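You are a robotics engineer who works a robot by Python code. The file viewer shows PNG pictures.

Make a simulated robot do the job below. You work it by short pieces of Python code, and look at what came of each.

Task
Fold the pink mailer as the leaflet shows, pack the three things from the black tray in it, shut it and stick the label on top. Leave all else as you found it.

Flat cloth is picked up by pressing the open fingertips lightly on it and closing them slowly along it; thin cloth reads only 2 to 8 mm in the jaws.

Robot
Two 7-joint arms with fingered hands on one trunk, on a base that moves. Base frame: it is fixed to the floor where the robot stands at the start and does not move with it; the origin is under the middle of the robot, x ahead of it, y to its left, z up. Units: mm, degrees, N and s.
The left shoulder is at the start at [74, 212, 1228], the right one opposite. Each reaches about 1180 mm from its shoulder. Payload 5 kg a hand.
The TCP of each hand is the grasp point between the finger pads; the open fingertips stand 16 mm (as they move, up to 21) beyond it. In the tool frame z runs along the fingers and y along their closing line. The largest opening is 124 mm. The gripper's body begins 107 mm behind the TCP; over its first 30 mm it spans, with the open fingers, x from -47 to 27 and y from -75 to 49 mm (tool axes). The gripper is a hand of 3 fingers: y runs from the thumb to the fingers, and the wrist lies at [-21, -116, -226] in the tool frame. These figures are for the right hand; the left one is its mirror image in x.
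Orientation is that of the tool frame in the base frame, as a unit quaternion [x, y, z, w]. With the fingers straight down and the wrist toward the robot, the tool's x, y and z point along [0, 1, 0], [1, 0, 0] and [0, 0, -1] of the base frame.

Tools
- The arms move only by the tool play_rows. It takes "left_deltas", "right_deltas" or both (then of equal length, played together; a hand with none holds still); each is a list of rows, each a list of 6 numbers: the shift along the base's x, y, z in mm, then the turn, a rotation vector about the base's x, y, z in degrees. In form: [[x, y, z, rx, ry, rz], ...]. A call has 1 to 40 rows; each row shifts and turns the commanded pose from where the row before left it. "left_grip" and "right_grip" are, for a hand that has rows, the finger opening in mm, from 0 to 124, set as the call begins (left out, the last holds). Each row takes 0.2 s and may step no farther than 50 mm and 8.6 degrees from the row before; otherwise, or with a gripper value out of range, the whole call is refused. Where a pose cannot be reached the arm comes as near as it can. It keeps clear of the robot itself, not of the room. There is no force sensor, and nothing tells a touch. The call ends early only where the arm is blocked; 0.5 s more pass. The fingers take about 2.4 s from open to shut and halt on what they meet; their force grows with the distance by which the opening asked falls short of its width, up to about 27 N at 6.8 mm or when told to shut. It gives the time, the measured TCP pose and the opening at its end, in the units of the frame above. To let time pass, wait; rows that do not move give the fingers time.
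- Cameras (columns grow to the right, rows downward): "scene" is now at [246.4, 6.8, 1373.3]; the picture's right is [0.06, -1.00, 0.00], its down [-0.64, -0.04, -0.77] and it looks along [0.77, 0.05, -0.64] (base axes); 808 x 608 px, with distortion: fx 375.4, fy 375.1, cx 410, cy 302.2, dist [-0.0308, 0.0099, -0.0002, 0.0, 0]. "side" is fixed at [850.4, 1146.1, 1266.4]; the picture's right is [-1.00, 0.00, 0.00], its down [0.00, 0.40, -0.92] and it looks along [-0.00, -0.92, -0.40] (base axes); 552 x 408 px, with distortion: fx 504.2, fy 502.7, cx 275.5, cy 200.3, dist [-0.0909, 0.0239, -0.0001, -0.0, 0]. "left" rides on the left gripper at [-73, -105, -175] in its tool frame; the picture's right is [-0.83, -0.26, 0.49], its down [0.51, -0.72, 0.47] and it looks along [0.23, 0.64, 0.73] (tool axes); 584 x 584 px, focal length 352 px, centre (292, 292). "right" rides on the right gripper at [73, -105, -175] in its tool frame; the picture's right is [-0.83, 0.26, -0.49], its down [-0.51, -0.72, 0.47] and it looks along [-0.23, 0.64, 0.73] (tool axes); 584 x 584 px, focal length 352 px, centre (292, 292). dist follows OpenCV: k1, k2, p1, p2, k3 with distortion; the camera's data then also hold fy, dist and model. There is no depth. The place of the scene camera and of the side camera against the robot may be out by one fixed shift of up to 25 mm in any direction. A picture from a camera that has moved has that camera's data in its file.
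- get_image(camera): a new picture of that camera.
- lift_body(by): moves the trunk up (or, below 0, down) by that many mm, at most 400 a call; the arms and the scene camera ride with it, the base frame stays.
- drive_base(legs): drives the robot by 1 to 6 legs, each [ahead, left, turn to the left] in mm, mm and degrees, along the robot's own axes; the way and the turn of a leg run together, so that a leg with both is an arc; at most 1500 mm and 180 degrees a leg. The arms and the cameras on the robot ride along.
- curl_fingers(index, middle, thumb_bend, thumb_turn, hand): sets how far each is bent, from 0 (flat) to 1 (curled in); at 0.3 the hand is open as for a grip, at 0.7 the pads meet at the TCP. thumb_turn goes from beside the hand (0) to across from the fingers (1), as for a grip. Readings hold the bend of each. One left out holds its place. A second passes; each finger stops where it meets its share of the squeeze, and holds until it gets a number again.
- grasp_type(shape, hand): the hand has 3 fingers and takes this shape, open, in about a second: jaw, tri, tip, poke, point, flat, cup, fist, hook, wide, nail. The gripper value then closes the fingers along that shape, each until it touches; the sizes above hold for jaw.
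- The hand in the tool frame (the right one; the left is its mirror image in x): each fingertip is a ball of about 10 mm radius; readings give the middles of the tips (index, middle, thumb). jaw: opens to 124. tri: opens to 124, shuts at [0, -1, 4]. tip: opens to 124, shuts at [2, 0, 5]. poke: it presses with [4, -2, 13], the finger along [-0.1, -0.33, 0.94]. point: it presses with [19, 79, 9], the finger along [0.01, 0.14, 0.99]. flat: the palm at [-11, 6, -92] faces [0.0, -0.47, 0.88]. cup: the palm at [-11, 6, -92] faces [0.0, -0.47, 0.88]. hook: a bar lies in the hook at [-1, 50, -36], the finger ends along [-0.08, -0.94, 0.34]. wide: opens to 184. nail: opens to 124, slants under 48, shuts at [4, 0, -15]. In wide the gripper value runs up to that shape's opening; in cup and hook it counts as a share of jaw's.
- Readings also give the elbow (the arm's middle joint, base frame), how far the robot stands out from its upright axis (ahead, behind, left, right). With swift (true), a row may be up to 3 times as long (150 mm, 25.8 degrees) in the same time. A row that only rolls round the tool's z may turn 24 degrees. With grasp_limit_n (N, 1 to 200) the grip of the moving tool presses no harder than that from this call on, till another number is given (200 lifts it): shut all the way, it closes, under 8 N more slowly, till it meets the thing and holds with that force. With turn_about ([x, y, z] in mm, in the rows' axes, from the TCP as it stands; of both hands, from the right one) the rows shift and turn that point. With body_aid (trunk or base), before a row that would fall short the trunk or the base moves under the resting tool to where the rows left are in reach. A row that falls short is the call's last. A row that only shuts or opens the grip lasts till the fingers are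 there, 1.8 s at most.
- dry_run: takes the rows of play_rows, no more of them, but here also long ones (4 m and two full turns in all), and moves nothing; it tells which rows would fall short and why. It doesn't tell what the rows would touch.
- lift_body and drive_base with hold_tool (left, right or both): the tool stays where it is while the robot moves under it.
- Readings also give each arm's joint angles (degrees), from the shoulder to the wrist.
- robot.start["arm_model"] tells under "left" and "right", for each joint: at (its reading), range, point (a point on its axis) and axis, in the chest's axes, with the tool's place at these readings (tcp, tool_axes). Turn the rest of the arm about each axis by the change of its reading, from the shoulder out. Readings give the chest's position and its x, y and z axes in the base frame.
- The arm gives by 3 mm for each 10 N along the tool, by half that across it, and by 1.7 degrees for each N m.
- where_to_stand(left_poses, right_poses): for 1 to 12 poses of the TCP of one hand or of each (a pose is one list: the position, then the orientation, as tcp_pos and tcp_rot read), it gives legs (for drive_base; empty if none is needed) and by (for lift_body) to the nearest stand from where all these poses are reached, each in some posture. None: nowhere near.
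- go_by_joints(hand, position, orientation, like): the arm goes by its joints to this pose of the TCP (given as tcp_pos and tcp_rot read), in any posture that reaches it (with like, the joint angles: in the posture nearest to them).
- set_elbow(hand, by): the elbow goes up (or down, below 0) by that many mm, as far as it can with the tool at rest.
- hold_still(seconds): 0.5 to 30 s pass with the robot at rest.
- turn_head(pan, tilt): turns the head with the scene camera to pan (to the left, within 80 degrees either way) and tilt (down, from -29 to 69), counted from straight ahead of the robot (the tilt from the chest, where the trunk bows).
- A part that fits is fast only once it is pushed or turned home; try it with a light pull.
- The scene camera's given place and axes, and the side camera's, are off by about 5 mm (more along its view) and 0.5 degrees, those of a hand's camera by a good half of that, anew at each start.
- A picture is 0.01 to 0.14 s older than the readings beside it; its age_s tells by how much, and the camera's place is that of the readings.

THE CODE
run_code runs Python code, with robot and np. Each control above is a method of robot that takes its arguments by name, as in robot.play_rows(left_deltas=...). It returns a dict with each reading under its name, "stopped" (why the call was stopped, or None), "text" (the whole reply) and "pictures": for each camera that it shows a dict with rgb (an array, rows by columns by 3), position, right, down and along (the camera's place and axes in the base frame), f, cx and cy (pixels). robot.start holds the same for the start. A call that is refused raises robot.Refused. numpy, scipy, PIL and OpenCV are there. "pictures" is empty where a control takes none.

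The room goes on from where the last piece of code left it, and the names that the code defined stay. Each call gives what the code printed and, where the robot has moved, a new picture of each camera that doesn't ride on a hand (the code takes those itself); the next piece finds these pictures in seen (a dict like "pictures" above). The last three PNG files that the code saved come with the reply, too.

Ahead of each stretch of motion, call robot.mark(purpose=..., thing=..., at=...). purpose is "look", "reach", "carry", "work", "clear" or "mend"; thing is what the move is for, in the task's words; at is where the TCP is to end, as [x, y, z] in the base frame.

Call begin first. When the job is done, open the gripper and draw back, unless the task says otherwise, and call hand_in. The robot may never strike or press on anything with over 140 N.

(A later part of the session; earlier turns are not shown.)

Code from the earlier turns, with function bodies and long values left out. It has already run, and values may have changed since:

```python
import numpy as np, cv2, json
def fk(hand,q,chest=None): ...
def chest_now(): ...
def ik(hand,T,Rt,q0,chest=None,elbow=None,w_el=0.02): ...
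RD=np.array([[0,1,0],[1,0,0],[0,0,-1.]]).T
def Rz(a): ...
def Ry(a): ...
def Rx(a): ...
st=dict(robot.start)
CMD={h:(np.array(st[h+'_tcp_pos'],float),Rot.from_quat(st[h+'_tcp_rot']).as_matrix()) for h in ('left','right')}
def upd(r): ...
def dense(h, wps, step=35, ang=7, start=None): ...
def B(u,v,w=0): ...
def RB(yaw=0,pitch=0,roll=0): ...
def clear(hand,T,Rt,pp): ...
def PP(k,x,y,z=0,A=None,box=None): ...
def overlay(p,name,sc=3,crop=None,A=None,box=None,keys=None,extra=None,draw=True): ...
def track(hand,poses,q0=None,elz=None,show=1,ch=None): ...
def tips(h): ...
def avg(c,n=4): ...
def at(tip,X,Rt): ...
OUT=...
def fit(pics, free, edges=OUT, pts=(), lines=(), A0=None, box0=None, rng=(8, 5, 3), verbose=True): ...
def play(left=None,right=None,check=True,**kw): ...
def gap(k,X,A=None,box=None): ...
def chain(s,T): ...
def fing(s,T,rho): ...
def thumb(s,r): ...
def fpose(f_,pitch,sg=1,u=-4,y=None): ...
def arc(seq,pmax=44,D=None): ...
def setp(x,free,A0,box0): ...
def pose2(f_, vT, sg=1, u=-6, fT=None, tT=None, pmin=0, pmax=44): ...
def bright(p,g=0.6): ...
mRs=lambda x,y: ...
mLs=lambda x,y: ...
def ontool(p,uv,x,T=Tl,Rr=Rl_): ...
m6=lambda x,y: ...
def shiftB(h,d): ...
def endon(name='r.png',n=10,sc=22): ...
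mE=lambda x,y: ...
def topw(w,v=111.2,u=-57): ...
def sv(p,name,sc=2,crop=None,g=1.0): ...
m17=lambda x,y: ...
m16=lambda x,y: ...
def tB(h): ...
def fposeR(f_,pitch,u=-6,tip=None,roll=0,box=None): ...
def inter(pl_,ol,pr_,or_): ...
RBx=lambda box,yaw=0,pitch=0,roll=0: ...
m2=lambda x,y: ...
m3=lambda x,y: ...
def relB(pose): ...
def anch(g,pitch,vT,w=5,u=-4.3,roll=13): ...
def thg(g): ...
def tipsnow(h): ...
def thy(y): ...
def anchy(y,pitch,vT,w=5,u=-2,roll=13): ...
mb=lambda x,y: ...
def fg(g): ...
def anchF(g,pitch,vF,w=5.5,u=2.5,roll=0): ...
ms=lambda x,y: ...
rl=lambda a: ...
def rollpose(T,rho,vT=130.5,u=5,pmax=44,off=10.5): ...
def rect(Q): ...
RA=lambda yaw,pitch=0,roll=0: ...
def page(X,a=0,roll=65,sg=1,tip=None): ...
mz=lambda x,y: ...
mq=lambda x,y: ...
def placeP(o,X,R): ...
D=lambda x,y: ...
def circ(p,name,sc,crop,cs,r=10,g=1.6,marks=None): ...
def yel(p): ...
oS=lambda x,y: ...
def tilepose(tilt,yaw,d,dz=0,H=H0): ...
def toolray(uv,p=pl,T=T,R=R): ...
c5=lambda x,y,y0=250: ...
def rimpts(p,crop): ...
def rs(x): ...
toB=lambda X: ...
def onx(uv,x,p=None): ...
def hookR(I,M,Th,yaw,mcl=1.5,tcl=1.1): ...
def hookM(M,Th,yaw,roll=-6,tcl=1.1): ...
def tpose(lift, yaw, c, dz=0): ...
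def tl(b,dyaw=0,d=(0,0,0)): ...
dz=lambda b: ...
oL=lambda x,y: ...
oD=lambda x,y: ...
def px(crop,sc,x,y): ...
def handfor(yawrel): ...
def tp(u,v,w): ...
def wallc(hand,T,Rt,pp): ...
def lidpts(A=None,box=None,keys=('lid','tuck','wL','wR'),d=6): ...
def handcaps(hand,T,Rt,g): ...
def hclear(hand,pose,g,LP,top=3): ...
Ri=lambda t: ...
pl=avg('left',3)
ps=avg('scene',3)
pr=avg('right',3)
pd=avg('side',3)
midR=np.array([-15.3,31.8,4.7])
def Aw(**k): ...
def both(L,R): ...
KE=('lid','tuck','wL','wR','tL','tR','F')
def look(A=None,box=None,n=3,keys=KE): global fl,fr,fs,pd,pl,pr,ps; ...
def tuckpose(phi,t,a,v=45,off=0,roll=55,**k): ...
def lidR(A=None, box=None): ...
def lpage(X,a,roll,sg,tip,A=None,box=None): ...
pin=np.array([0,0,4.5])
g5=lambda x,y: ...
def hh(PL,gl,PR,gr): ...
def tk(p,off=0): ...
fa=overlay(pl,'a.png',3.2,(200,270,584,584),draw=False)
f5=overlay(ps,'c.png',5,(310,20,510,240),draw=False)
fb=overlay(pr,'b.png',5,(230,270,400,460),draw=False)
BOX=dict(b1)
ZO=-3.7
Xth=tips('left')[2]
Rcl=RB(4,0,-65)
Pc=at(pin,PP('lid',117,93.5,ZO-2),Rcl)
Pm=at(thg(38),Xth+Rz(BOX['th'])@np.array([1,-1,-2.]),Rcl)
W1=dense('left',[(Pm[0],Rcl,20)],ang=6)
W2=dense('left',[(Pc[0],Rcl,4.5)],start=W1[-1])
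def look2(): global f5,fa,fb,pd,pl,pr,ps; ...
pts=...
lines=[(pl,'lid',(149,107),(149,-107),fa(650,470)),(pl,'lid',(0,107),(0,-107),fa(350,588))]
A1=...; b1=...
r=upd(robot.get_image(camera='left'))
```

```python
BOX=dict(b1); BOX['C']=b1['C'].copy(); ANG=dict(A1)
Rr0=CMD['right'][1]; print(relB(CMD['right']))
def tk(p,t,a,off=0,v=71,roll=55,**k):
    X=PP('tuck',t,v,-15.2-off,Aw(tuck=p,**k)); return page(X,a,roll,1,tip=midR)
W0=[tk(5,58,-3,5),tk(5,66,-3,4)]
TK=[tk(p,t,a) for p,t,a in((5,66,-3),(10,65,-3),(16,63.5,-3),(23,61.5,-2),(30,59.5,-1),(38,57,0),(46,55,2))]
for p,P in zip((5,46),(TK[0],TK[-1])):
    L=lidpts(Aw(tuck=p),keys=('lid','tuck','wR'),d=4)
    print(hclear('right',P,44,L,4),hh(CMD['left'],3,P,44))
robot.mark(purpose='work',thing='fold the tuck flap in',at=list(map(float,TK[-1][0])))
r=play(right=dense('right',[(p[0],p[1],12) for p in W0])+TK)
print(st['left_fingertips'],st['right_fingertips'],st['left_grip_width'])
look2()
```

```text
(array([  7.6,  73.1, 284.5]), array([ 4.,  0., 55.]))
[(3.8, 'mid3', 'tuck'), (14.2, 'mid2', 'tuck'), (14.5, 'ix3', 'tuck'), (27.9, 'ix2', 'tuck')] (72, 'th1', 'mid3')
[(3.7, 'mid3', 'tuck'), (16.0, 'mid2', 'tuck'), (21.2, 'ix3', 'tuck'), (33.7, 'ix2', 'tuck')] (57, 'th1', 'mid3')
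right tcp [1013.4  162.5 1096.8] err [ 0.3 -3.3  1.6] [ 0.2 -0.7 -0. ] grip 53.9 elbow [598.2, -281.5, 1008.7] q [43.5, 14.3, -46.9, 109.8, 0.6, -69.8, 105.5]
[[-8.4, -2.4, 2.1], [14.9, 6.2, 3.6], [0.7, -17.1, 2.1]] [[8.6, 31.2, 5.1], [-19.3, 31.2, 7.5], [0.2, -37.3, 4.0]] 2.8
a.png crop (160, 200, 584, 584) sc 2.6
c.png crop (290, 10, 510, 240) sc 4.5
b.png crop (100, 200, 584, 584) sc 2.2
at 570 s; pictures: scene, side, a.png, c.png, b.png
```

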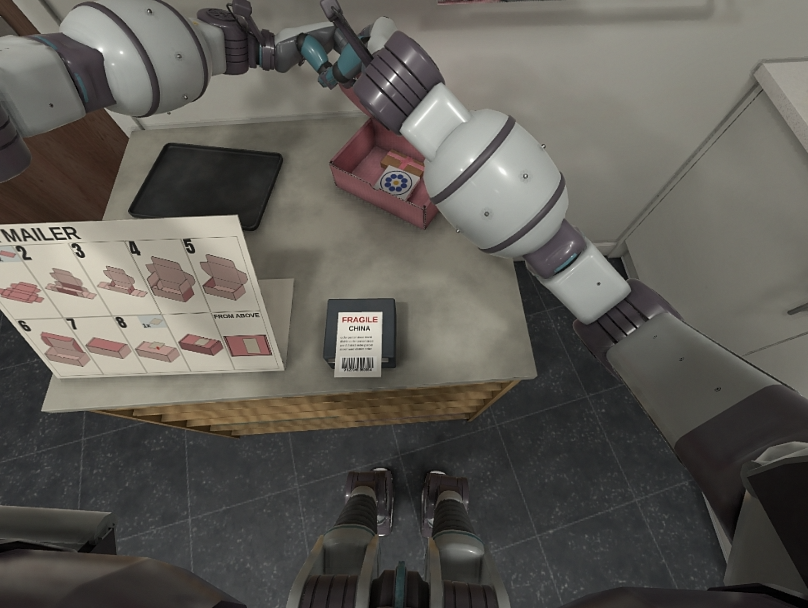

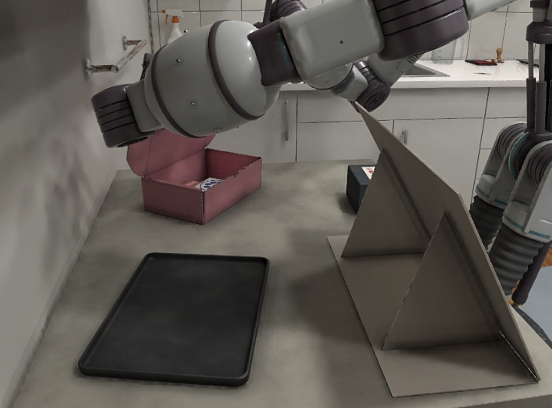

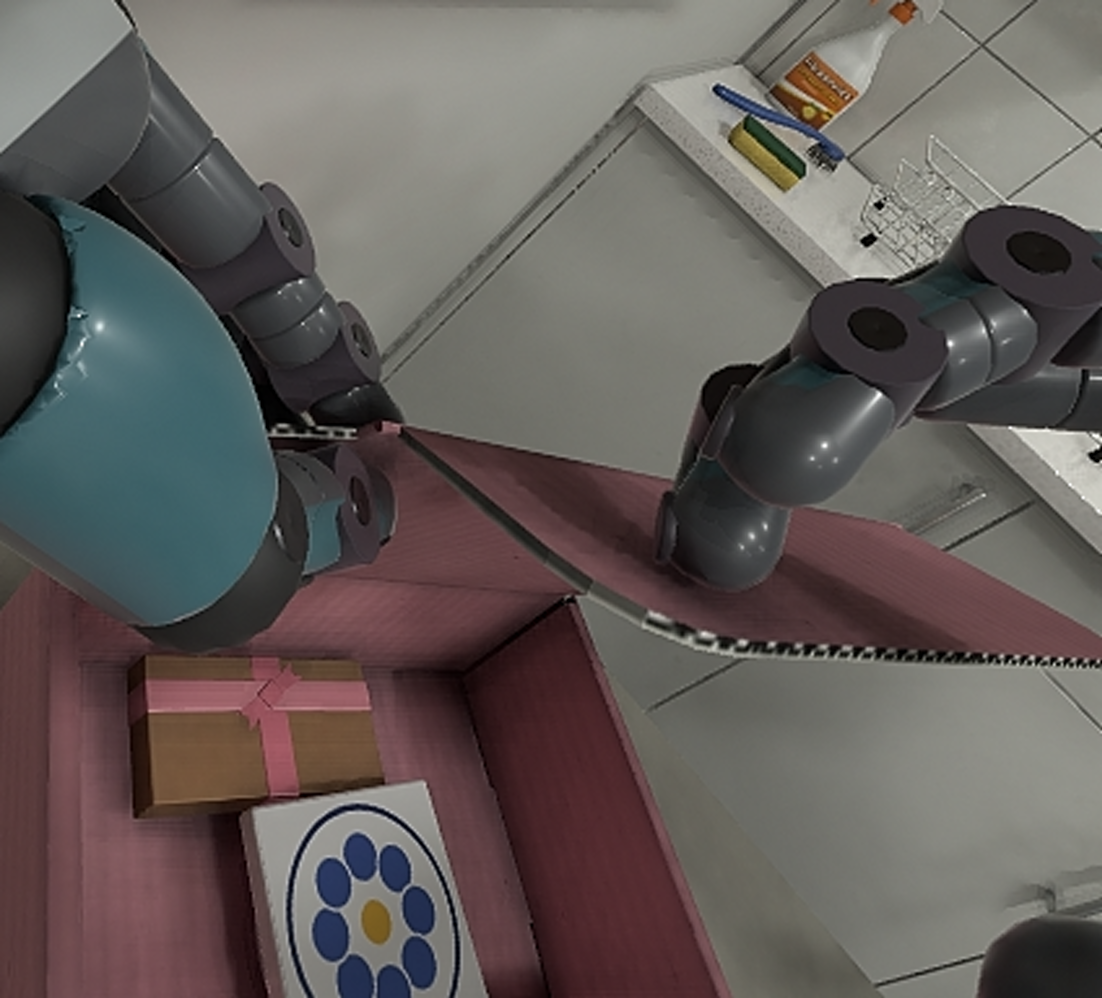

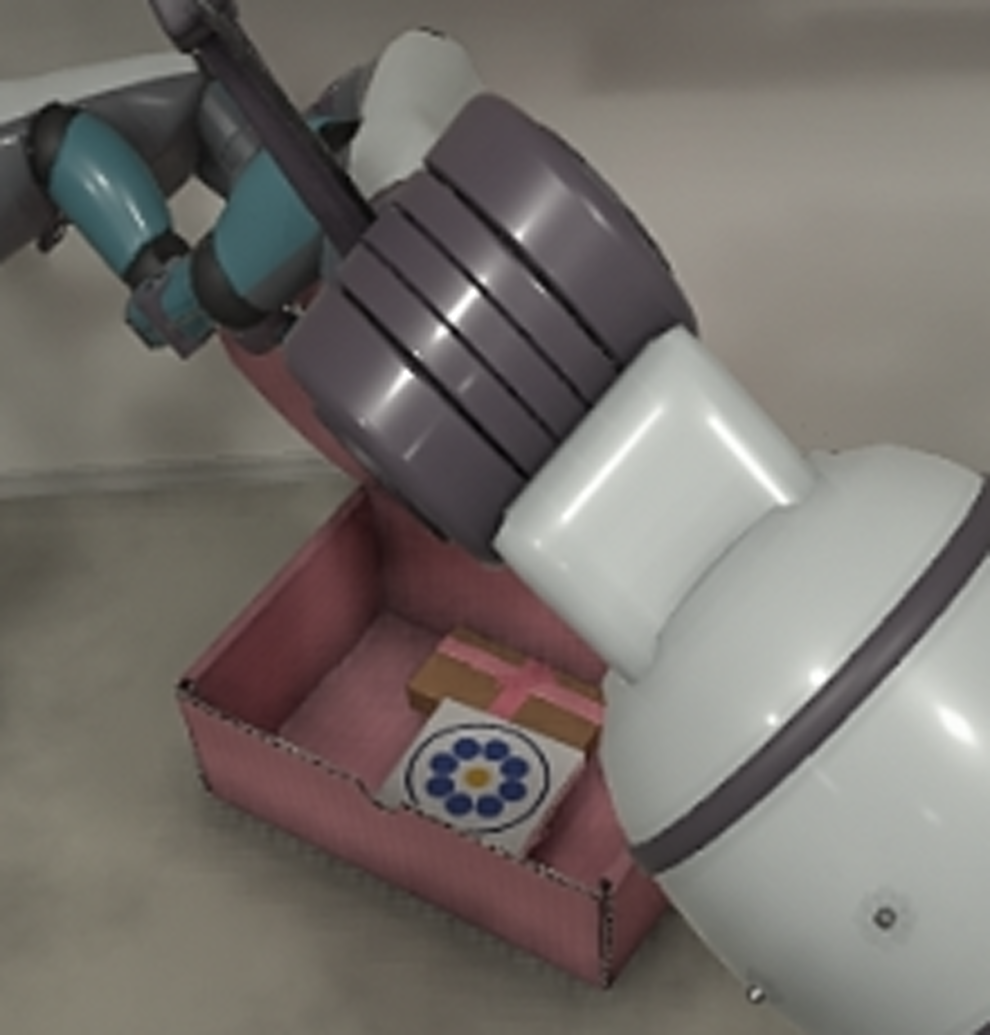

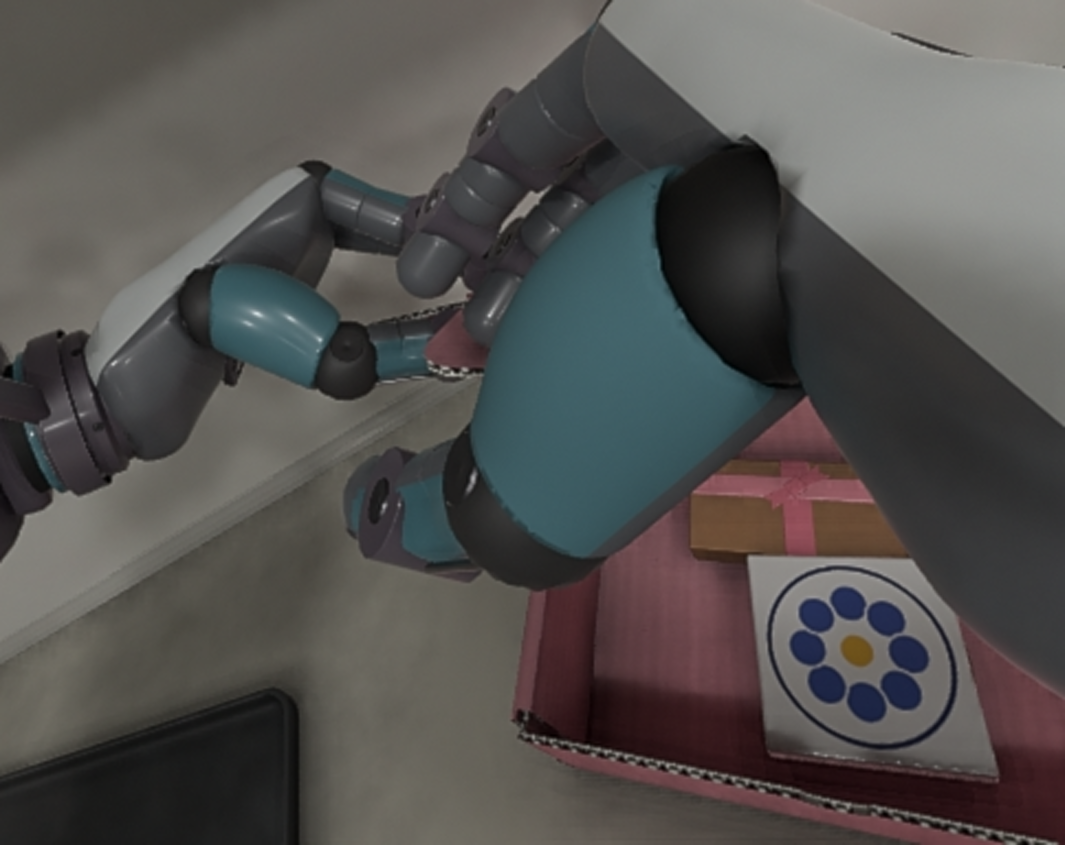

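```python
pts=[(ps,'F',(74.5,116),f5(605,896)),(ps,'F',(0,116),f5(604,984)),(ps,'F',(74.5,-116),f5(181,697)),(ps,'F',(0,-116),f5(208,789)),(ps,'lid',(0,107),f5(375,486)),
(pl,'lid',(149,107),fa(382,428)),(pl,'lid',(0,-107),fa(565,593)),(pl,'lid',(149,-107),fa(903,527))]
lines=[(pl,'lid',(0,107),(0,-107),fa(380,579)),(pl,'tuck',(0,103),(55,103),fa(520,537)),(pl,'tuck',(70,85),(70,-85),fa(900,657)),(pl,'tuck',(70,85),(70,-85),fa(1090,662))]
A1,b1=fit([pl],['x','y','th','lid','tuck','K'],edges={},pts=pts,lines=lines,A0=Aw(tuck=45))
overlay(pl,'a.png',2.6,(160,200,584,584),A=A1,box=b1,keys=KE)
print(gap('lid',tips('left'),A1,b1).round(1)); print(gap('tuck',tips('right'),A1,b1).round(1))
BOX=dict(b1); BOX['C']=b1['C'].copy(); ANG=dict(A1)
print(relB(CMD['right']))
PH=np.arange(54,119,8.)
TK=[tk(p,np.interp(p,[46,118],[54,39]),np.interp(p,[46,118],[2,14]),off=-2.5) for p in PH]
print((TK[0][0]-CMD['right'][0]).round(1),(TK[1][0]-TK[0][0]).round(1))
for p,P in list(zip(PH,TK))[::2]:
    L=lidpts(Aw(tuck=p),keys=('lid','tuck','wR','tL','tR','F'),d=4)
    print(p,hclear('right',P,44,L,4)[1:],hh(CMD['left'],3,P,44),hclear('left',CMD['left'],12,{'tuck':L['tuck']},1))
o=track('right',TK,show=4)
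```

```text
pose [1009.5   77.8  823. ] -27.87 {'lid': 17.1, 'tuck': 40.4, 'K': 90.6} rms 0.4 []
[-0.9 -0.3 -0.3 -0.2 -0.8 -1.   1.   0.6  0.7  2.   0.2  0.3 -3.6 -0.  -1.  -0.1 -0.1  1.7 -0.1 -0.5]
a.png crop (160, 200, 584, 584) sc 2.6
[[125.8  91.9 -11.7]
 [102.6 100.8 -12.9]
 [122.5  94.9   5. ]]
[[ 62.9  85.  -33.6]
 [ 50.2  71.2 -12.8]
 [117.5  81.1   8.5]]
(array([-37.9,  79.5, 272.2]), array([-1.5,  0. , 55. ]))
[ -8.2   2.4 -12.1] [-1.2  1.4 -6.9]
54.0 [(13.3, 'mid2', 'tuck'), (20.1, 'ix3', 'tuck'), (30.9, 'mid1', 'tuck')] (55, 'th1', 'ix3') [(6.3, 'th2', 'tuck')]
70.0 [(12.3, 'mid2', 'tuck'), (20.8, 'ix3', 'tuck'), (25.7, 'mid1', 'tuck')] (48, 'th1', 'ix3') [(6.3, 'th2', 'tuck')]
86.0 [(10.8, 'mid2', 'tuck'), (19.4, 'mid1', 'tuck'), (19.8, 'ix3', 'tuck')] (43, 'th1', 'ix3') [(6.2, 'th2', 'tuck')]
102.0 [(8.9, 'mid2', 'tuck'), (12.7, 'mid1', 'tuck'), (15.9, 'mid1', 'lid')] (38, 'th1', 'ix3') [(5.1, 'th2', 'tuck')]
118.0 [(5.7, 'mid1', 'tuck'), (6.6, 'mid2', 'tuck'), (7.6, 'mid1', 'lid')] (29, 'th2', 'ix3') [(3.1, 'th2', 'tuck')]
0 [1005.  168. 1083.] [ 43.  14. -49. 110.  -2. -72. 108.] 0.0 [ 596. -282. 1003.] {}
4 [1005.  171. 1056.] [ 42.  13. -52. 108.  -8. -74. 115.] 0.0 [ 592. -273.  998.] {}
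8 [1017.  168. 1036.] [ 42.  12. -54. 105. -13. -75. 120.] 0.0 [ 593. -263.  996.] {}
at 570 s; pictures: a.png
```

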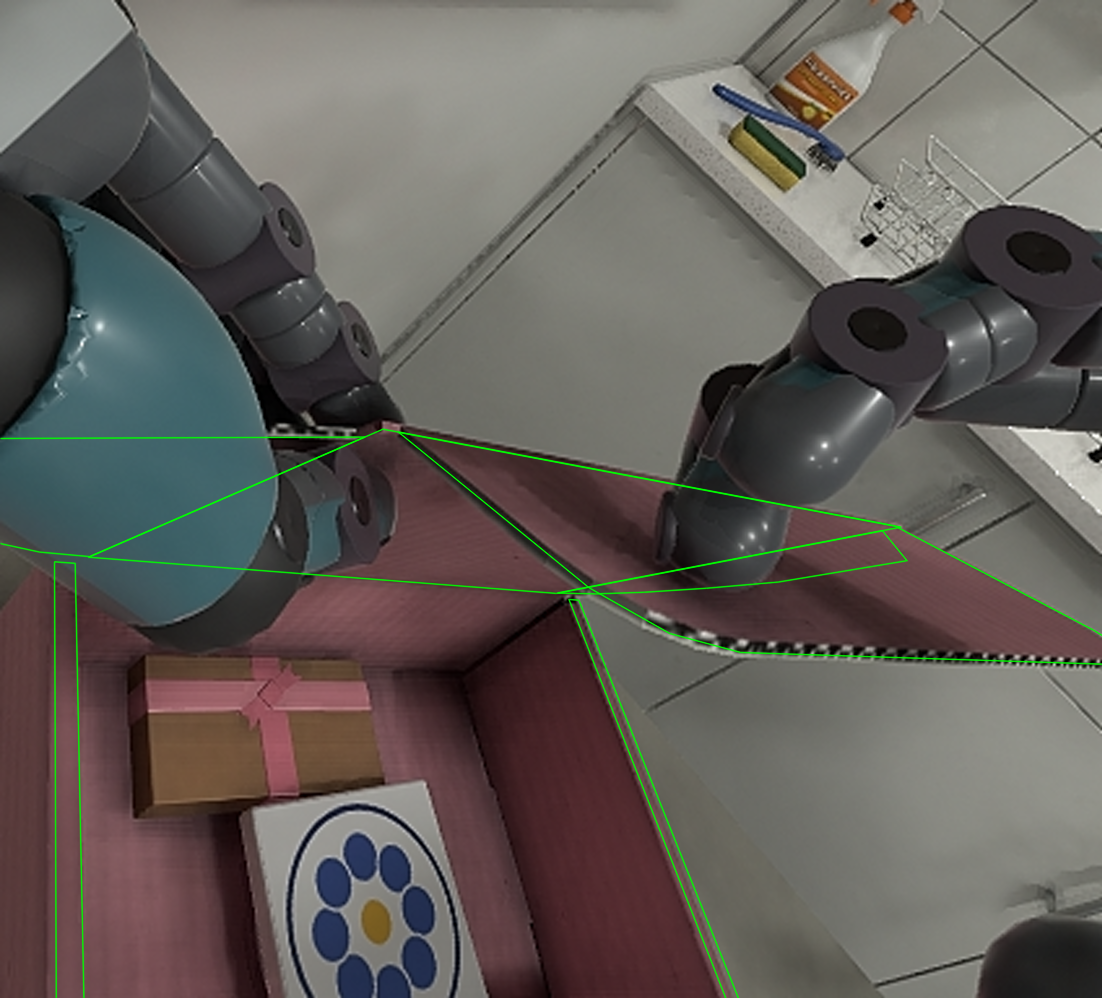

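```python
def tk2(p,t,a,be,off=0,v=71,roll=55):
    X=PP('tuck',t,v,-12.8-off,Aw(tuck=p)); Rt=Rz(BOX['th'])@Ry(-be)@Rz(-a)@Rx(roll)@RD; return at(midR,X,Rt)
PH=np.arange(50,123,8.)
TK=[tk2(p,np.interp(p,[42,122],[54,44]),np.interp(p,[42,122],[2,8]),np.interp(p,[42,122],[0,32])) for p in PH]
for p,P in list(zip(PH,TK))[::3]:
    L=lidpts(Aw(tuck=p),keys=('lid','tuck','wR','tL','tR','F'),d=4)
    print(p,hclear('right',P,44,L,4)[1:],hh(CMD['left'],3,P,44),hclear('left',CMD['left'],12,{'tuck':L['tuck']},1))
o=track('right',TK,show=3)
print((TK[0][0]-CMD['right'][0]).round(1))
r=play(right=TK)
print(st['left_fingertips'],st['right_fingertips'],st['left_grip_width'])
look2()
```

```text
50.0 [(13.6, 'mid2', 'tuck'), (19.3, 'ix3', 'tuck'), (31.7, 'ix2', 'tuck')] (57, 'th1', 'ix3') [(6.3, 'th2', 'tuck')]
74.0 [(13.0, 'mid2', 'tuck'), (20.7, 'ix3', 'tuck'), (28.8, 'mid1', 'tuck')] (50, 'th1', 'ix3') [(6.3, 'th2', 'tuck')]
98.0 [(11.9, 'mid2', 'tuck'), (20.8, 'ix3', 'tuck'), (23.7, 'mid1', 'tuck')] (44, 'th1', 'ix3') [(5.4, 'th2', 'tuck')]
122.0 [(10.3, 'mid2', 'tuck'), (17.6, 'mid1', 'tuck'), (19.4, 'ix3', 'tuck')] (35, 'th3', 'mid3') [(2.7, 'th2', 'tuck')]
0 [1005.  168. 1085.] [ 43.  15. -49. 110.  -4. -70. 108.] 0.0 [ 594. -286. 1003.] {}
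3 [ 999.  172. 1059.] [ 41.  16. -55. 109. -18. -66. 112.] 0.0 [ 581. -293.  994.] {}
6 [1001.  172. 1033.] [ 40.  16. -60. 106. -32. -62. 118.] 0.0 [ 571. -297.  988.] {'disp': (106, 'bulb')}
9 [1010.  168. 1011.] [ 40.  17. -63. 101. -47. -60. 125.] 0.0 [ 566. -298.  985.] {'leaf': (110, 'cam'), 'disp': (75, 'bulb')}
[ -7.8   1.8 -10.4]
right tcp [1009.7  167.8 1012.4] err [-0.6 -0.4  1.6] [-0.1 -0.5  0.2] grip 53.9 elbow [531.1, -278.3, 962.0] q [34.4, 14.0, -57.0, 100.6, -49.2, -54.7, 120.9]
[[-5.2, 0.3, 2.3], [14.9, 6.2, 3.6], [-0.3, -16.3, 1.5]] [[8.6, 31.2, 5.1], [-16.1, 22.9, 4.8], [0.2, -37.3, 4.0]] 3.5
a.png crop (160, 200, 584, 584) sc 2.6
c.png crop (290, 10, 510, 240) sc 4.5
b.png crop (100, 200, 584, 584) sc 2.2
at 573 s; pictures: scene, side, a.png, c.png, b.png
```

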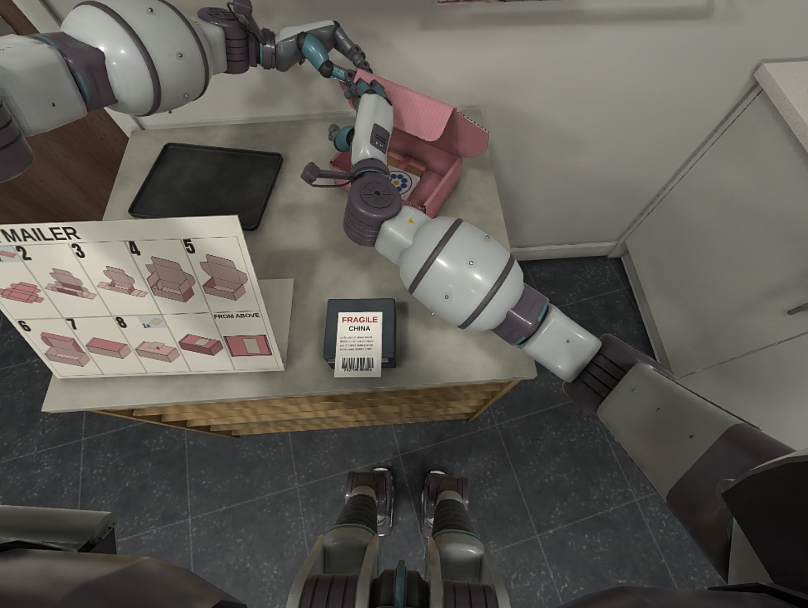

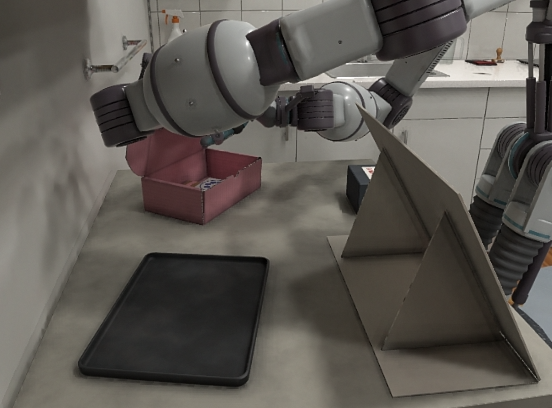

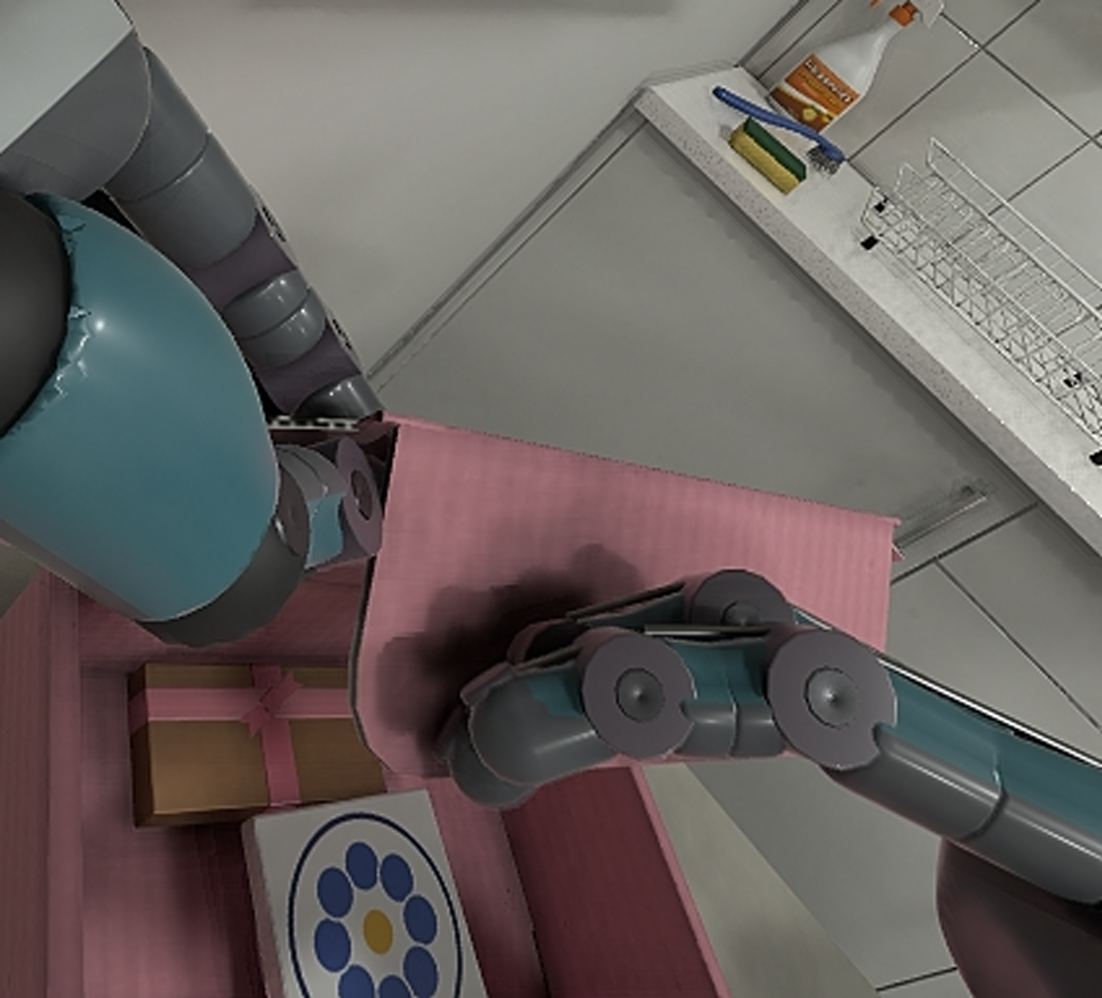

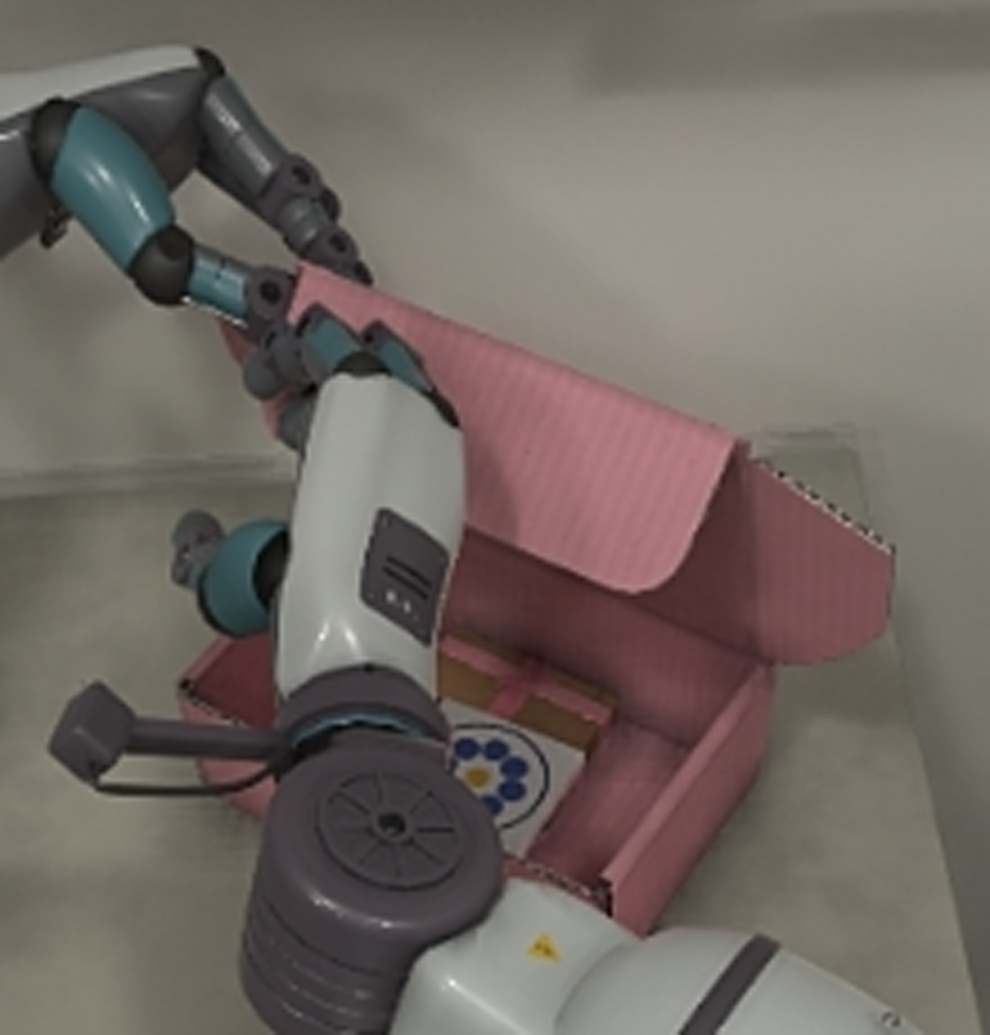

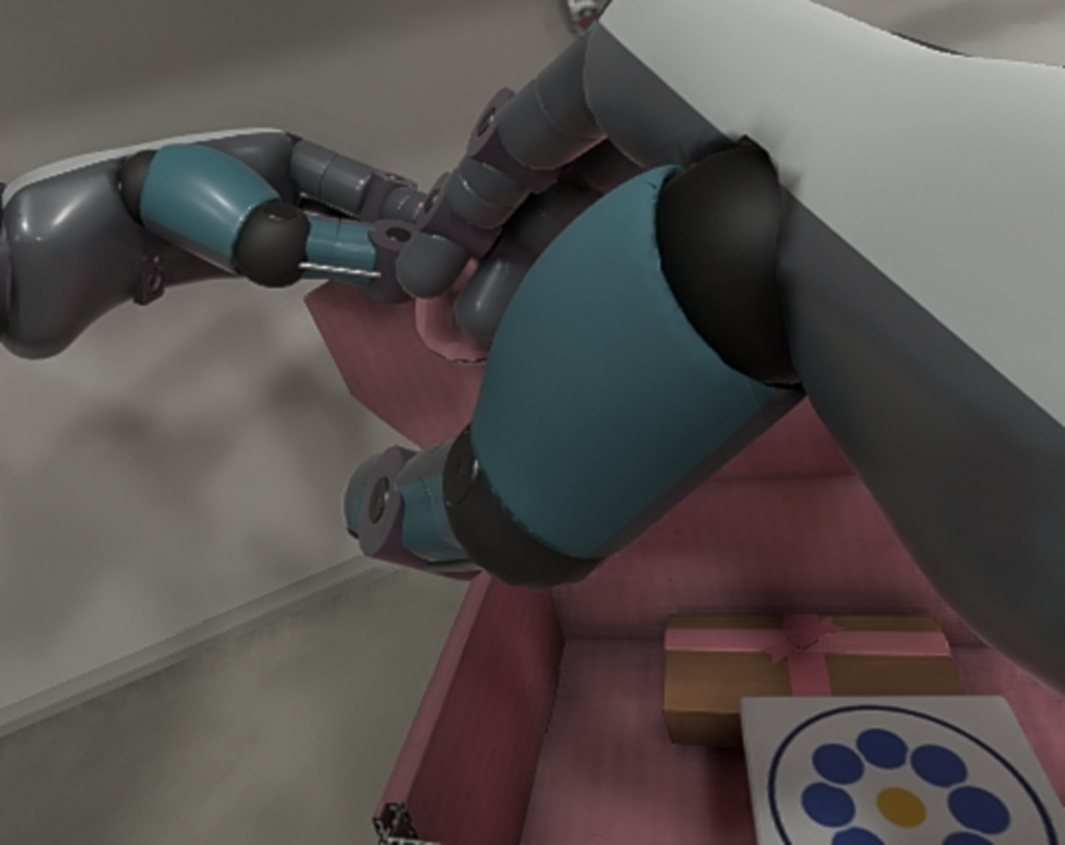

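```python
pts=[(ps,'F',(74.5,116),f5(606,895)),(ps,'F',(74.5,-116),f5(181,698)),(ps,'lid',(0,-107),f5(760,660)),(ps,'lid',(149,-107),f5(748,440)),(ps,'lid',(149,107),f5(296,262)),(ps,'tuck',(70,-85),f5(625,591)),(ps,'wR',(67,119),f5(892,552)),
(pl,'lid',(149,107),fa(382,414)),(pl,'lid',(149,-107),fa(900,521)),(pl,'tuck',(55,103),fa(353,690))]
lines=[(pl,'tuck',(0,103),(55,103),fa(378,530)),(pl,'tuck',(0,-103),(55,-103),fa(888,620)),(pl,'tuck',(70,85),(70,-85),fa(430,777))]
A1,b1=fit([pl],['x','y','th','lid','tuck','wR'],edges={},pts=pts,lines=lines,A0=Aw(tuck=110,K=89))
overlay(pl,'a.png',2.6,(160,200,584,584),A=A1,box=b1,keys=KE)
print(gap('lid',tips('left'),A1,b1).round(1)); print(gap('tuck',tips('right'),A1,b1).round(1))
```

```text
pose [1010.4   77.3  823. ] -28.0 {'lid': 17.2, 'tuck': 112.7, 'wR': 0.1} rms 0.68 []
[-1.1 -0.4 -0.6 -1.6 -1.2 -1.6 -0.5  0.7  0.5  0.4 -0.2  1.3  0.6  0.3  0.7 -2.2 -0.1 -2.2 -0.4  3.1  0.6 -0.   0.2]
a.png crop (160, 200, 584, 584) sc 2.6
[[123.7  92.4  -8.9]
 [104.2 100.   -8.9]
 [124.4  94.1   8.4]]
[[ 47.3  84.4 -28.8]
 [ 59.7  71.3  -9.9]
 [116.2  88.  -30.3]]
at 573 s; pictures: a.png
```

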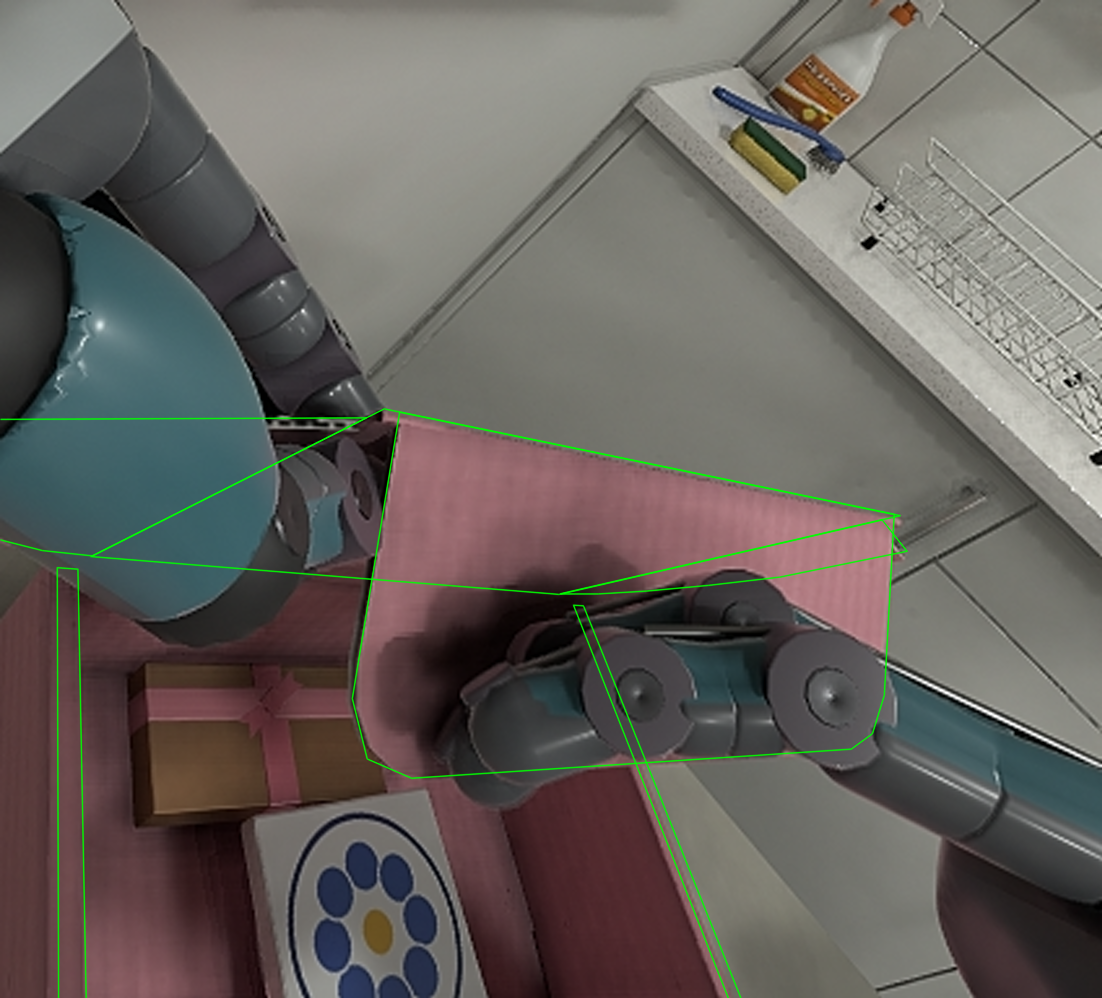

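```python
BOX=dict(b1); BOX['C']=b1['C'].copy(); ANG=dict(A1); ANG['wL']=1; ANG['wR']=1
def wpose(sg,phi,a,roll,s=52,y=95,z=0,tip=None,lid=12,lean=None):
    k='wR' if sg>0 else 'wL'; A=Aw(lid=lid,**{k:phi})
    X=PP(k,s,y*sg,z,A); ln=(lid+A['K']-90) if lean is None else lean
    Rt=Rz(BOX['th'])@Ry(-ln)@Rz(-a*sg)@Rx(roll*sg)@RD
    return at(pin if tip is None else tip,X,Rt)
ixT=lambda sg,g:np.array([8.6*sg,10+g*.495,4.9])
for roll in (35,45):
  for am in (25,40):
    for elz in (1300,):
      print('roll',roll,'a',am,elz)
      Ps=[wpose(-1,0,0,roll),wpose(-1,15,am*.6,roll),wpose(-1,35,am,roll),wpose(-1,100,am,roll,44,100,-11.5,ixT(-1,40)),wpose(-1,100,am,roll,44,100,-11.5,ixT(-1,40),lid=45,lean=11)]
      track('left',Ps,elz=elz)
```

```text
roll 35 a 25 1300
0 [1139.  192.  994.] [  89.   40. -106.   63.  -20.   35.  138.] 0.0 [ 686.  514. 1306.] {'shelf': (35, 'bulb')}
1 [1126.  197.  992.] [  92.   46. -111.   76.  -20.   16.  149.] 0.0 [ 657.  551. 1322.] {'shelf': (61, 'bulb')}
2 [1107.  198.  988.] [  95.   48. -117.   85.  -29.    2.  165.] 0.0 [ 644.  568. 1342.] {'leaf': (116, 'bulb'), 'shelf': (84, 'bulb')}
3 [1047.  179.  980.] [  95.   52. -118.   96.   -3.   -6.  137.] 0.0 [ 619.  591. 1341.] {'leaf': (83, 'bulb')}
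4 [1013.  197.  931.] [  88.   55. -115.   97.  -25.   -6.  154.] 0.0 [ 595.  607. 1307.] {'leaf': (32, 'bulb')}
roll 35 a 40 1300
0 [1139.  192.  994.] [  89.   40. -106.   63.  -20.   35.  138.] 0.0 [ 686.  514. 1306.] {'shelf': (35, 'bulb')}
1 [1125.  197.  992.] [  94.   47. -116.   82.  -22.    5.  158.] 0.0 [ 653.  558. 1338.] {'shelf': (71, 'bulb')}
2 [1107.  198.  988.] [  91.   51. -112.   93.   10.  -17.  133.] 0.0 [ 630.  580. 1323.] {'leaf': (90, 'bulb'), 'shelf': (114, 'bulb')}
3 [1045.  171.  981.] [  89.   54. -111.  103.    4.  -24.  137.] 0.0 [ 608.  597. 1314.] {'leaf': (55, 'bulb')}
4 [1011.  189.  931.] [  88.   55. -116.  104.  -12.  -25.  152.] 0.0 [ 597.  604. 1306.] {'leaf': (13, 'bulb')}
roll 45 a 25 1300
0 [1139.  193.  994.] [  88.   37. -109.   54.   -5.   46.  131.] 0.0 [ 699.  491. 1293.] {'shelf': (49, 'bulb')}
1 [1126.  197.  991.] [  93.   43. -119.   70.   16.   26.  122.] 0.0 [ 671.  536. 1327.] {'shelf': (67, 'bulb')}
2 [1108.  198.  988.] [  91.   48. -115.   81.   32.   12.  109.] 0.0 [ 642.  568. 1320.] {'leaf': (101, 'bulb'), 'shelf': (99, 'bulb')}
3 [1047.  179.  979.] [  89.   53. -114.   92.   60.    7.   77.] 0.0 [ 611.  594. 1313.] {'leaf': (61, 'bulb')}
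4 [1013.  197.  929.] [  88.   54. -119.   92.   74.   13.   62.] 0.0 [ 603.  600. 1305.] {'leaf': (25, 'bulb')}
roll 45 a 40 1300
0 [1139.  193.  994.] [  88.   37. -109.   54.   -5.   46.  131.] 0.0 [ 699.  491. 1293.] {'shelf': (49, 'bulb')}
1 [1125.  197.  991.] [  94.   45. -120.   77.   35.   16.  108.] 0.1 [ 660.  550. 1334.] {'shelf': (81, 'bulb')}
2 [1107.  198.  988.] [  86.   52. -108.   90.  -28.  -10.  172.] 0.1 [ 617.  586. 1296.] {'leaf': (66, 'bulb')}
3 [1045.  171.  979.] [  88.   54. -113.  100.  -28.  -18.  172.] 0.0 [ 605.  599. 1307.] {'leaf': (38, 'bulb')}
4 [1011.  189.  930.] [  77.   57. -105.  100.  -35.  -18.  172.] 0.1 [ 570.  614. 1261.] {'leaf': (-18, 'bulb')}
at 573 s; pictures: none, as the robot has not moved
```

```python
print(st['trunk travel left (down, up)'],st['stands out'],st['robot x, y, heading']); print(chest_now())
def trk(hand,poses,q0,elz,ch=None):
    q=np.array(q0,float); out=[]; ch=ch or chest_now()
    for T,Rt in poses:
        for it in range(3):
            el=fk(hand,q,ch)[2][3].copy()
            if elz: el[2]=elz
            q,e,pp=ik(hand,T,Rt,q,ch,elbow=el,w_el=0.02)
        out.append((q,e,pp,clear(hand,T,Rt,pp)))
    return out
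B0=dict(BOX)
for th,dy in ((-28,0),(-38,0),(-28,-130)):
  BOX=dict(B0,th=th); ch=list(chest_now()); ch0=[np.array(c,float).copy() for c in ch]
  for c in ch0:
      if c.shape==(3,): c[1]+=dy
  for roll,am in ((40,22),(40,32),(30,25)):
      Ps=[wpose(-1,0,3,roll+5,y=100),wpose(-1,15,am*.6,roll,y=100),wpose(-1,35,am,roll,y=100),wpose(-1,100,am,roll,46,106,-11.5,ixT(-1,40)),wpose(-1,100,am,roll,46,106,-11.5,ixT(-1,40),lid=40,lean=11)]
      o=trk('left',Ps,st['left_joint angles'],1290,tuple(ch0))
      print(th,dy,roll,am,'q6',[int(x[0][5]) for x in o],'q7',[int(x[0][6]) for x in o],'q4',int(o[0][0][3]),'elz',[int(x[2][3][2]) for x in o],'leaf',[x[3].get('leaf',(120,))[0] for x in o],'shelf',[x[3].get('shelf',(120,))[0] for x in o])
BOX=B0
```

```text
[-559.0, 4.0] [898.0, 260.0, 549.0, 380.0] [300.7, 19.8, 0.5]
(array([ 285.7,   18.5, 1377.3]), array([[ 1. , -0. ,  0.1],
       [ 0. ,  1. ,  0. ],
       [-0.1,  0. ,  1. ]]))
-28 0 40 22 q6 [41, 23, 10, 3, 2] q7 [133, 147, 161, 171, 132] q4 57 elz [1290, 1291, 1291, 1303, 1277] leaf [120, 120, 97, 65, 21] shelf [52, 70, 97, 120, 120]
-28 0 40 32 q6 [41, 15, -2, -10, -10] q7 [133, 154, 121, 127, 159] q4 57 elz [1290, 1292, 1308, 1291, 1289] leaf [120, 116, 88, 47, 13] shelf [52, 80, 110, 120, 120]
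-28 0 30 25 q6 [32, 13, -14, -16, -12] q7 [146, 171, 53, 78, 97] q4 65 elz [1290, 1326, 1290, 1290, 1290] leaf [120, 120, 98, 65, 32] shelf [43, 56, 96, 120, 120]
-38 0 40 22 q6 [58, 37, 24, 17, 17] q7 [127, 136, 144, 146, 126] q4 39 elz [1287, 1292, 1291, 1291, 1290] leaf [120, 120, 120, 89, 59] shelf [36, 48, 70, 107, 120]
-38 0 40 32 q6 [58, 29, 12, 5, 5] q7 [127, 140, 155, 165, 117] q4 39 elz [1287, 1293, 1292, 1295, 1283] leaf [120, 120, 112, 72, 36] shelf [36, 56, 86, 120, 120]
-38 0 30 25 q6 [46, 27, 14, 4, 4] q7 [134, 155, 171, 171, 171] q4 51 elz [1289, 1290, 1318, 1356, 1316] leaf [120, 120, 120, 116, 68] shelf [27, 42, 58, 89, 120]
-28 -130 40 22 q6 [56, 36, 23, 17, 16] q7 [127, 137, 144, 147, 126] q4 44 elz [1290, 1292, 1291, 1291, 1290] leaf [120, 115, 81, 44, 11] shelf [56, 78, 110, 120, 120]
-28 -130 40 32 q6 [56, 28, 11, 4, 4] q7 [127, 141, 156, 167, 118] q4 44 elz [1290, 1293, 1292, 1296, 1282] leaf [120, 101, 63, 33, -7] shelf [56, 91, 120, 120, 120]
-28 -130 30 25 q6 [45, 27, 13, 3, 4] q7 [135, 156, 171, 171, 171] q4 55 elz [1291, 1290, 1324, 1360, 1320] leaf [120, 109, 96, 81, 30] shelf [49, 80, 103, 120, 120]
at 573 s; pictures: none, as the robot has not moved
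```

```python
WRel=[tk2(p,t,a,be,off=o_) for p,t,a,be,o_ in((106,46,7,26,0),(90,48,6,19,0),(74,50,4,12,0),(58,52,3,6,2),(46,54,2,2,9))]
Pup=(WRel[-1][0]+Rz(BOX['th'])@np.array([0,-25,22.]),RB(-2,0,52))
pinS=np.array([0,-3,3.5])
PwR=wpose(1,1,3,45,50,102,0,pinS,lid=10)
PwR0=(PwR[0]-PwR[1]@np.array([0,0,48.]),PwR[1])
W1=WRel+dense('right',[(Pup[0],Pup[1],25)],start=WRel[-1])
W2=dense('right',[(B(-5,-110,290),RB(-2,0,48),36),(B(45,-185,245),PwR[1],34),(PwR0[0],PwR0[1],22),(PwR[0],PwR[1],14)],start=W1[-1])
for lid in (17,10):
    L=lidpts(Aw(tuck=52,lid=lid),keys=('lid','tuck','wR','tL','tR','F'),d=5)
    print(lid,hclear('right',Pup,124,L,2),[hclear('right',p,g,L,1)[0][0] for p,g in zip(W2,np.r_[np.linspace(124,45,9),[45]*30])])
o=track('right',W1+W2,show=5)
B0=dict(BOX)
Ps=[]
for th,phi,a in ((-31,15,22),(-35,35,38),(-38,55,40)):
    BOX=dict(B0,th=th); Ps.append(wpose(1,phi,a,45,50,102))
Ps+=[wpose(1,100,40,45,38,107,-11.5,ixT(1,50)),wpose(1,100,40,45,38,107,-11.5,ixT(1,50),lid=42,lean=11)]
BOX=B0
o2=track('right',Ps,q0=o[-1][0])
```

```text
17 [(49.3, 'mid3', 'tuck'), (53.9, 'mid3', 'lid')] [50.0, 48.8, 47.7, 46.5, 44.3, 32.6, 41.9, 46.6, 29.7, 16.4, 7.7, 4.0, 4.6, 5.3]
10 [(33.9, 'mid3', 'tuck'), (47.3, 'mid2', 'tuck')] [35.3, 34.4, 33.3, 32.3, 34.1, 37.4, 43.4, 43.7, 33.4, 26.3, 20.4, 18.4, 18.2, 17.8]
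0 [1009.  168. 1027.] [ 35.  14. -55. 104. -39. -58. 115.] 0.0 [ 542. -276.  965.] {'disp': (85, 'bulb')}
5 [1011.  150. 1110.] [ 41.  11. -41. 112.  -0. -74.  98.] 0.0 [ 586. -259.  990.] {}
10 [ 965.   14. 1115.] [ 32.  19. -28. 124.  10. -80.  86.] 0.0 [ 525. -329.  970.] {}
15 [ 967. -114. 1051.] [ 19.  26. -17. 124.  10. -65.  75.] 0.0 [ 428. -390.  954.] {}
20 [ 992.  -94. 1001.] [ 20.  24. -21. 117.   6. -59.  77.] 0.0 [ 432. -379.  950.] {}
0 [967. -81. 998.] [ 19.  20. -31. 121. -24. -73. 103.] 0.0 [ 423. -341.  933.] {}
1 [947. -62. 995.] [ 22.  14. -40. 117. -42. -92. 119.] 0.0 [ 448. -286.  925.] {}
2 [938. -41. 993.] [ 24.  11. -44. 115. -46. -98. 122.] 0.0 [ 460. -262.  925.] {'disp': (102, 'bulb')}
3 [941.   9. 986.] [  26.    8.  -48.  110.  -48. -100.  124.] 0.0 [ 479. -230.  929.] {'leaf': (109, 'wrist'), 'disp': (75, 'bulb')}
4 [909.  34. 944.] [  25.    8.  -53.  108.  -50. -101.  131.] 0.0 [ 464. -232.  923.] {'leaf': (82, 'wrist'), 'disp': (41, 'bulb')}
at 573 s; pictures: none, as the robot has not moved
```

```python
robot.mark(purpose='clear',thing='tuck flap',at=list(map(float,Pup[0])))
r=play(right=W1)
r=upd(robot.grasp_type(shape='jaw',hand='right'))
print(st['right_elbow'])
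pl=avg('left',3); ps=avg('scene',3)
fa=overlay(pl,'a.png',2.6,(160,200,584,584),A=Aw(tuck=55),keys=KE); f5=overlay(ps,'c.png',4.5,(290,10,510,240),A=Aw(tuck=55),keys=KE)
```

```text
right tcp [1004.2  138.4 1120.5] err [-1.4 -0.4 -0.6] [ 0.3 -0.4 -0.3] grip 53.4 elbow [611.4, -298.1, 1016.3] q [45.0, 15.7, -45.4, 113.4, 3.8, -76.5, 103.2]
[611.4, -298.1, 1016.3]
a.png crop (160, 200, 584, 584) sc 2.6
c.png crop (290, 10, 510, 240) sc 4.5
at 576 s; pictures: scene, side, a.png, c.png
```

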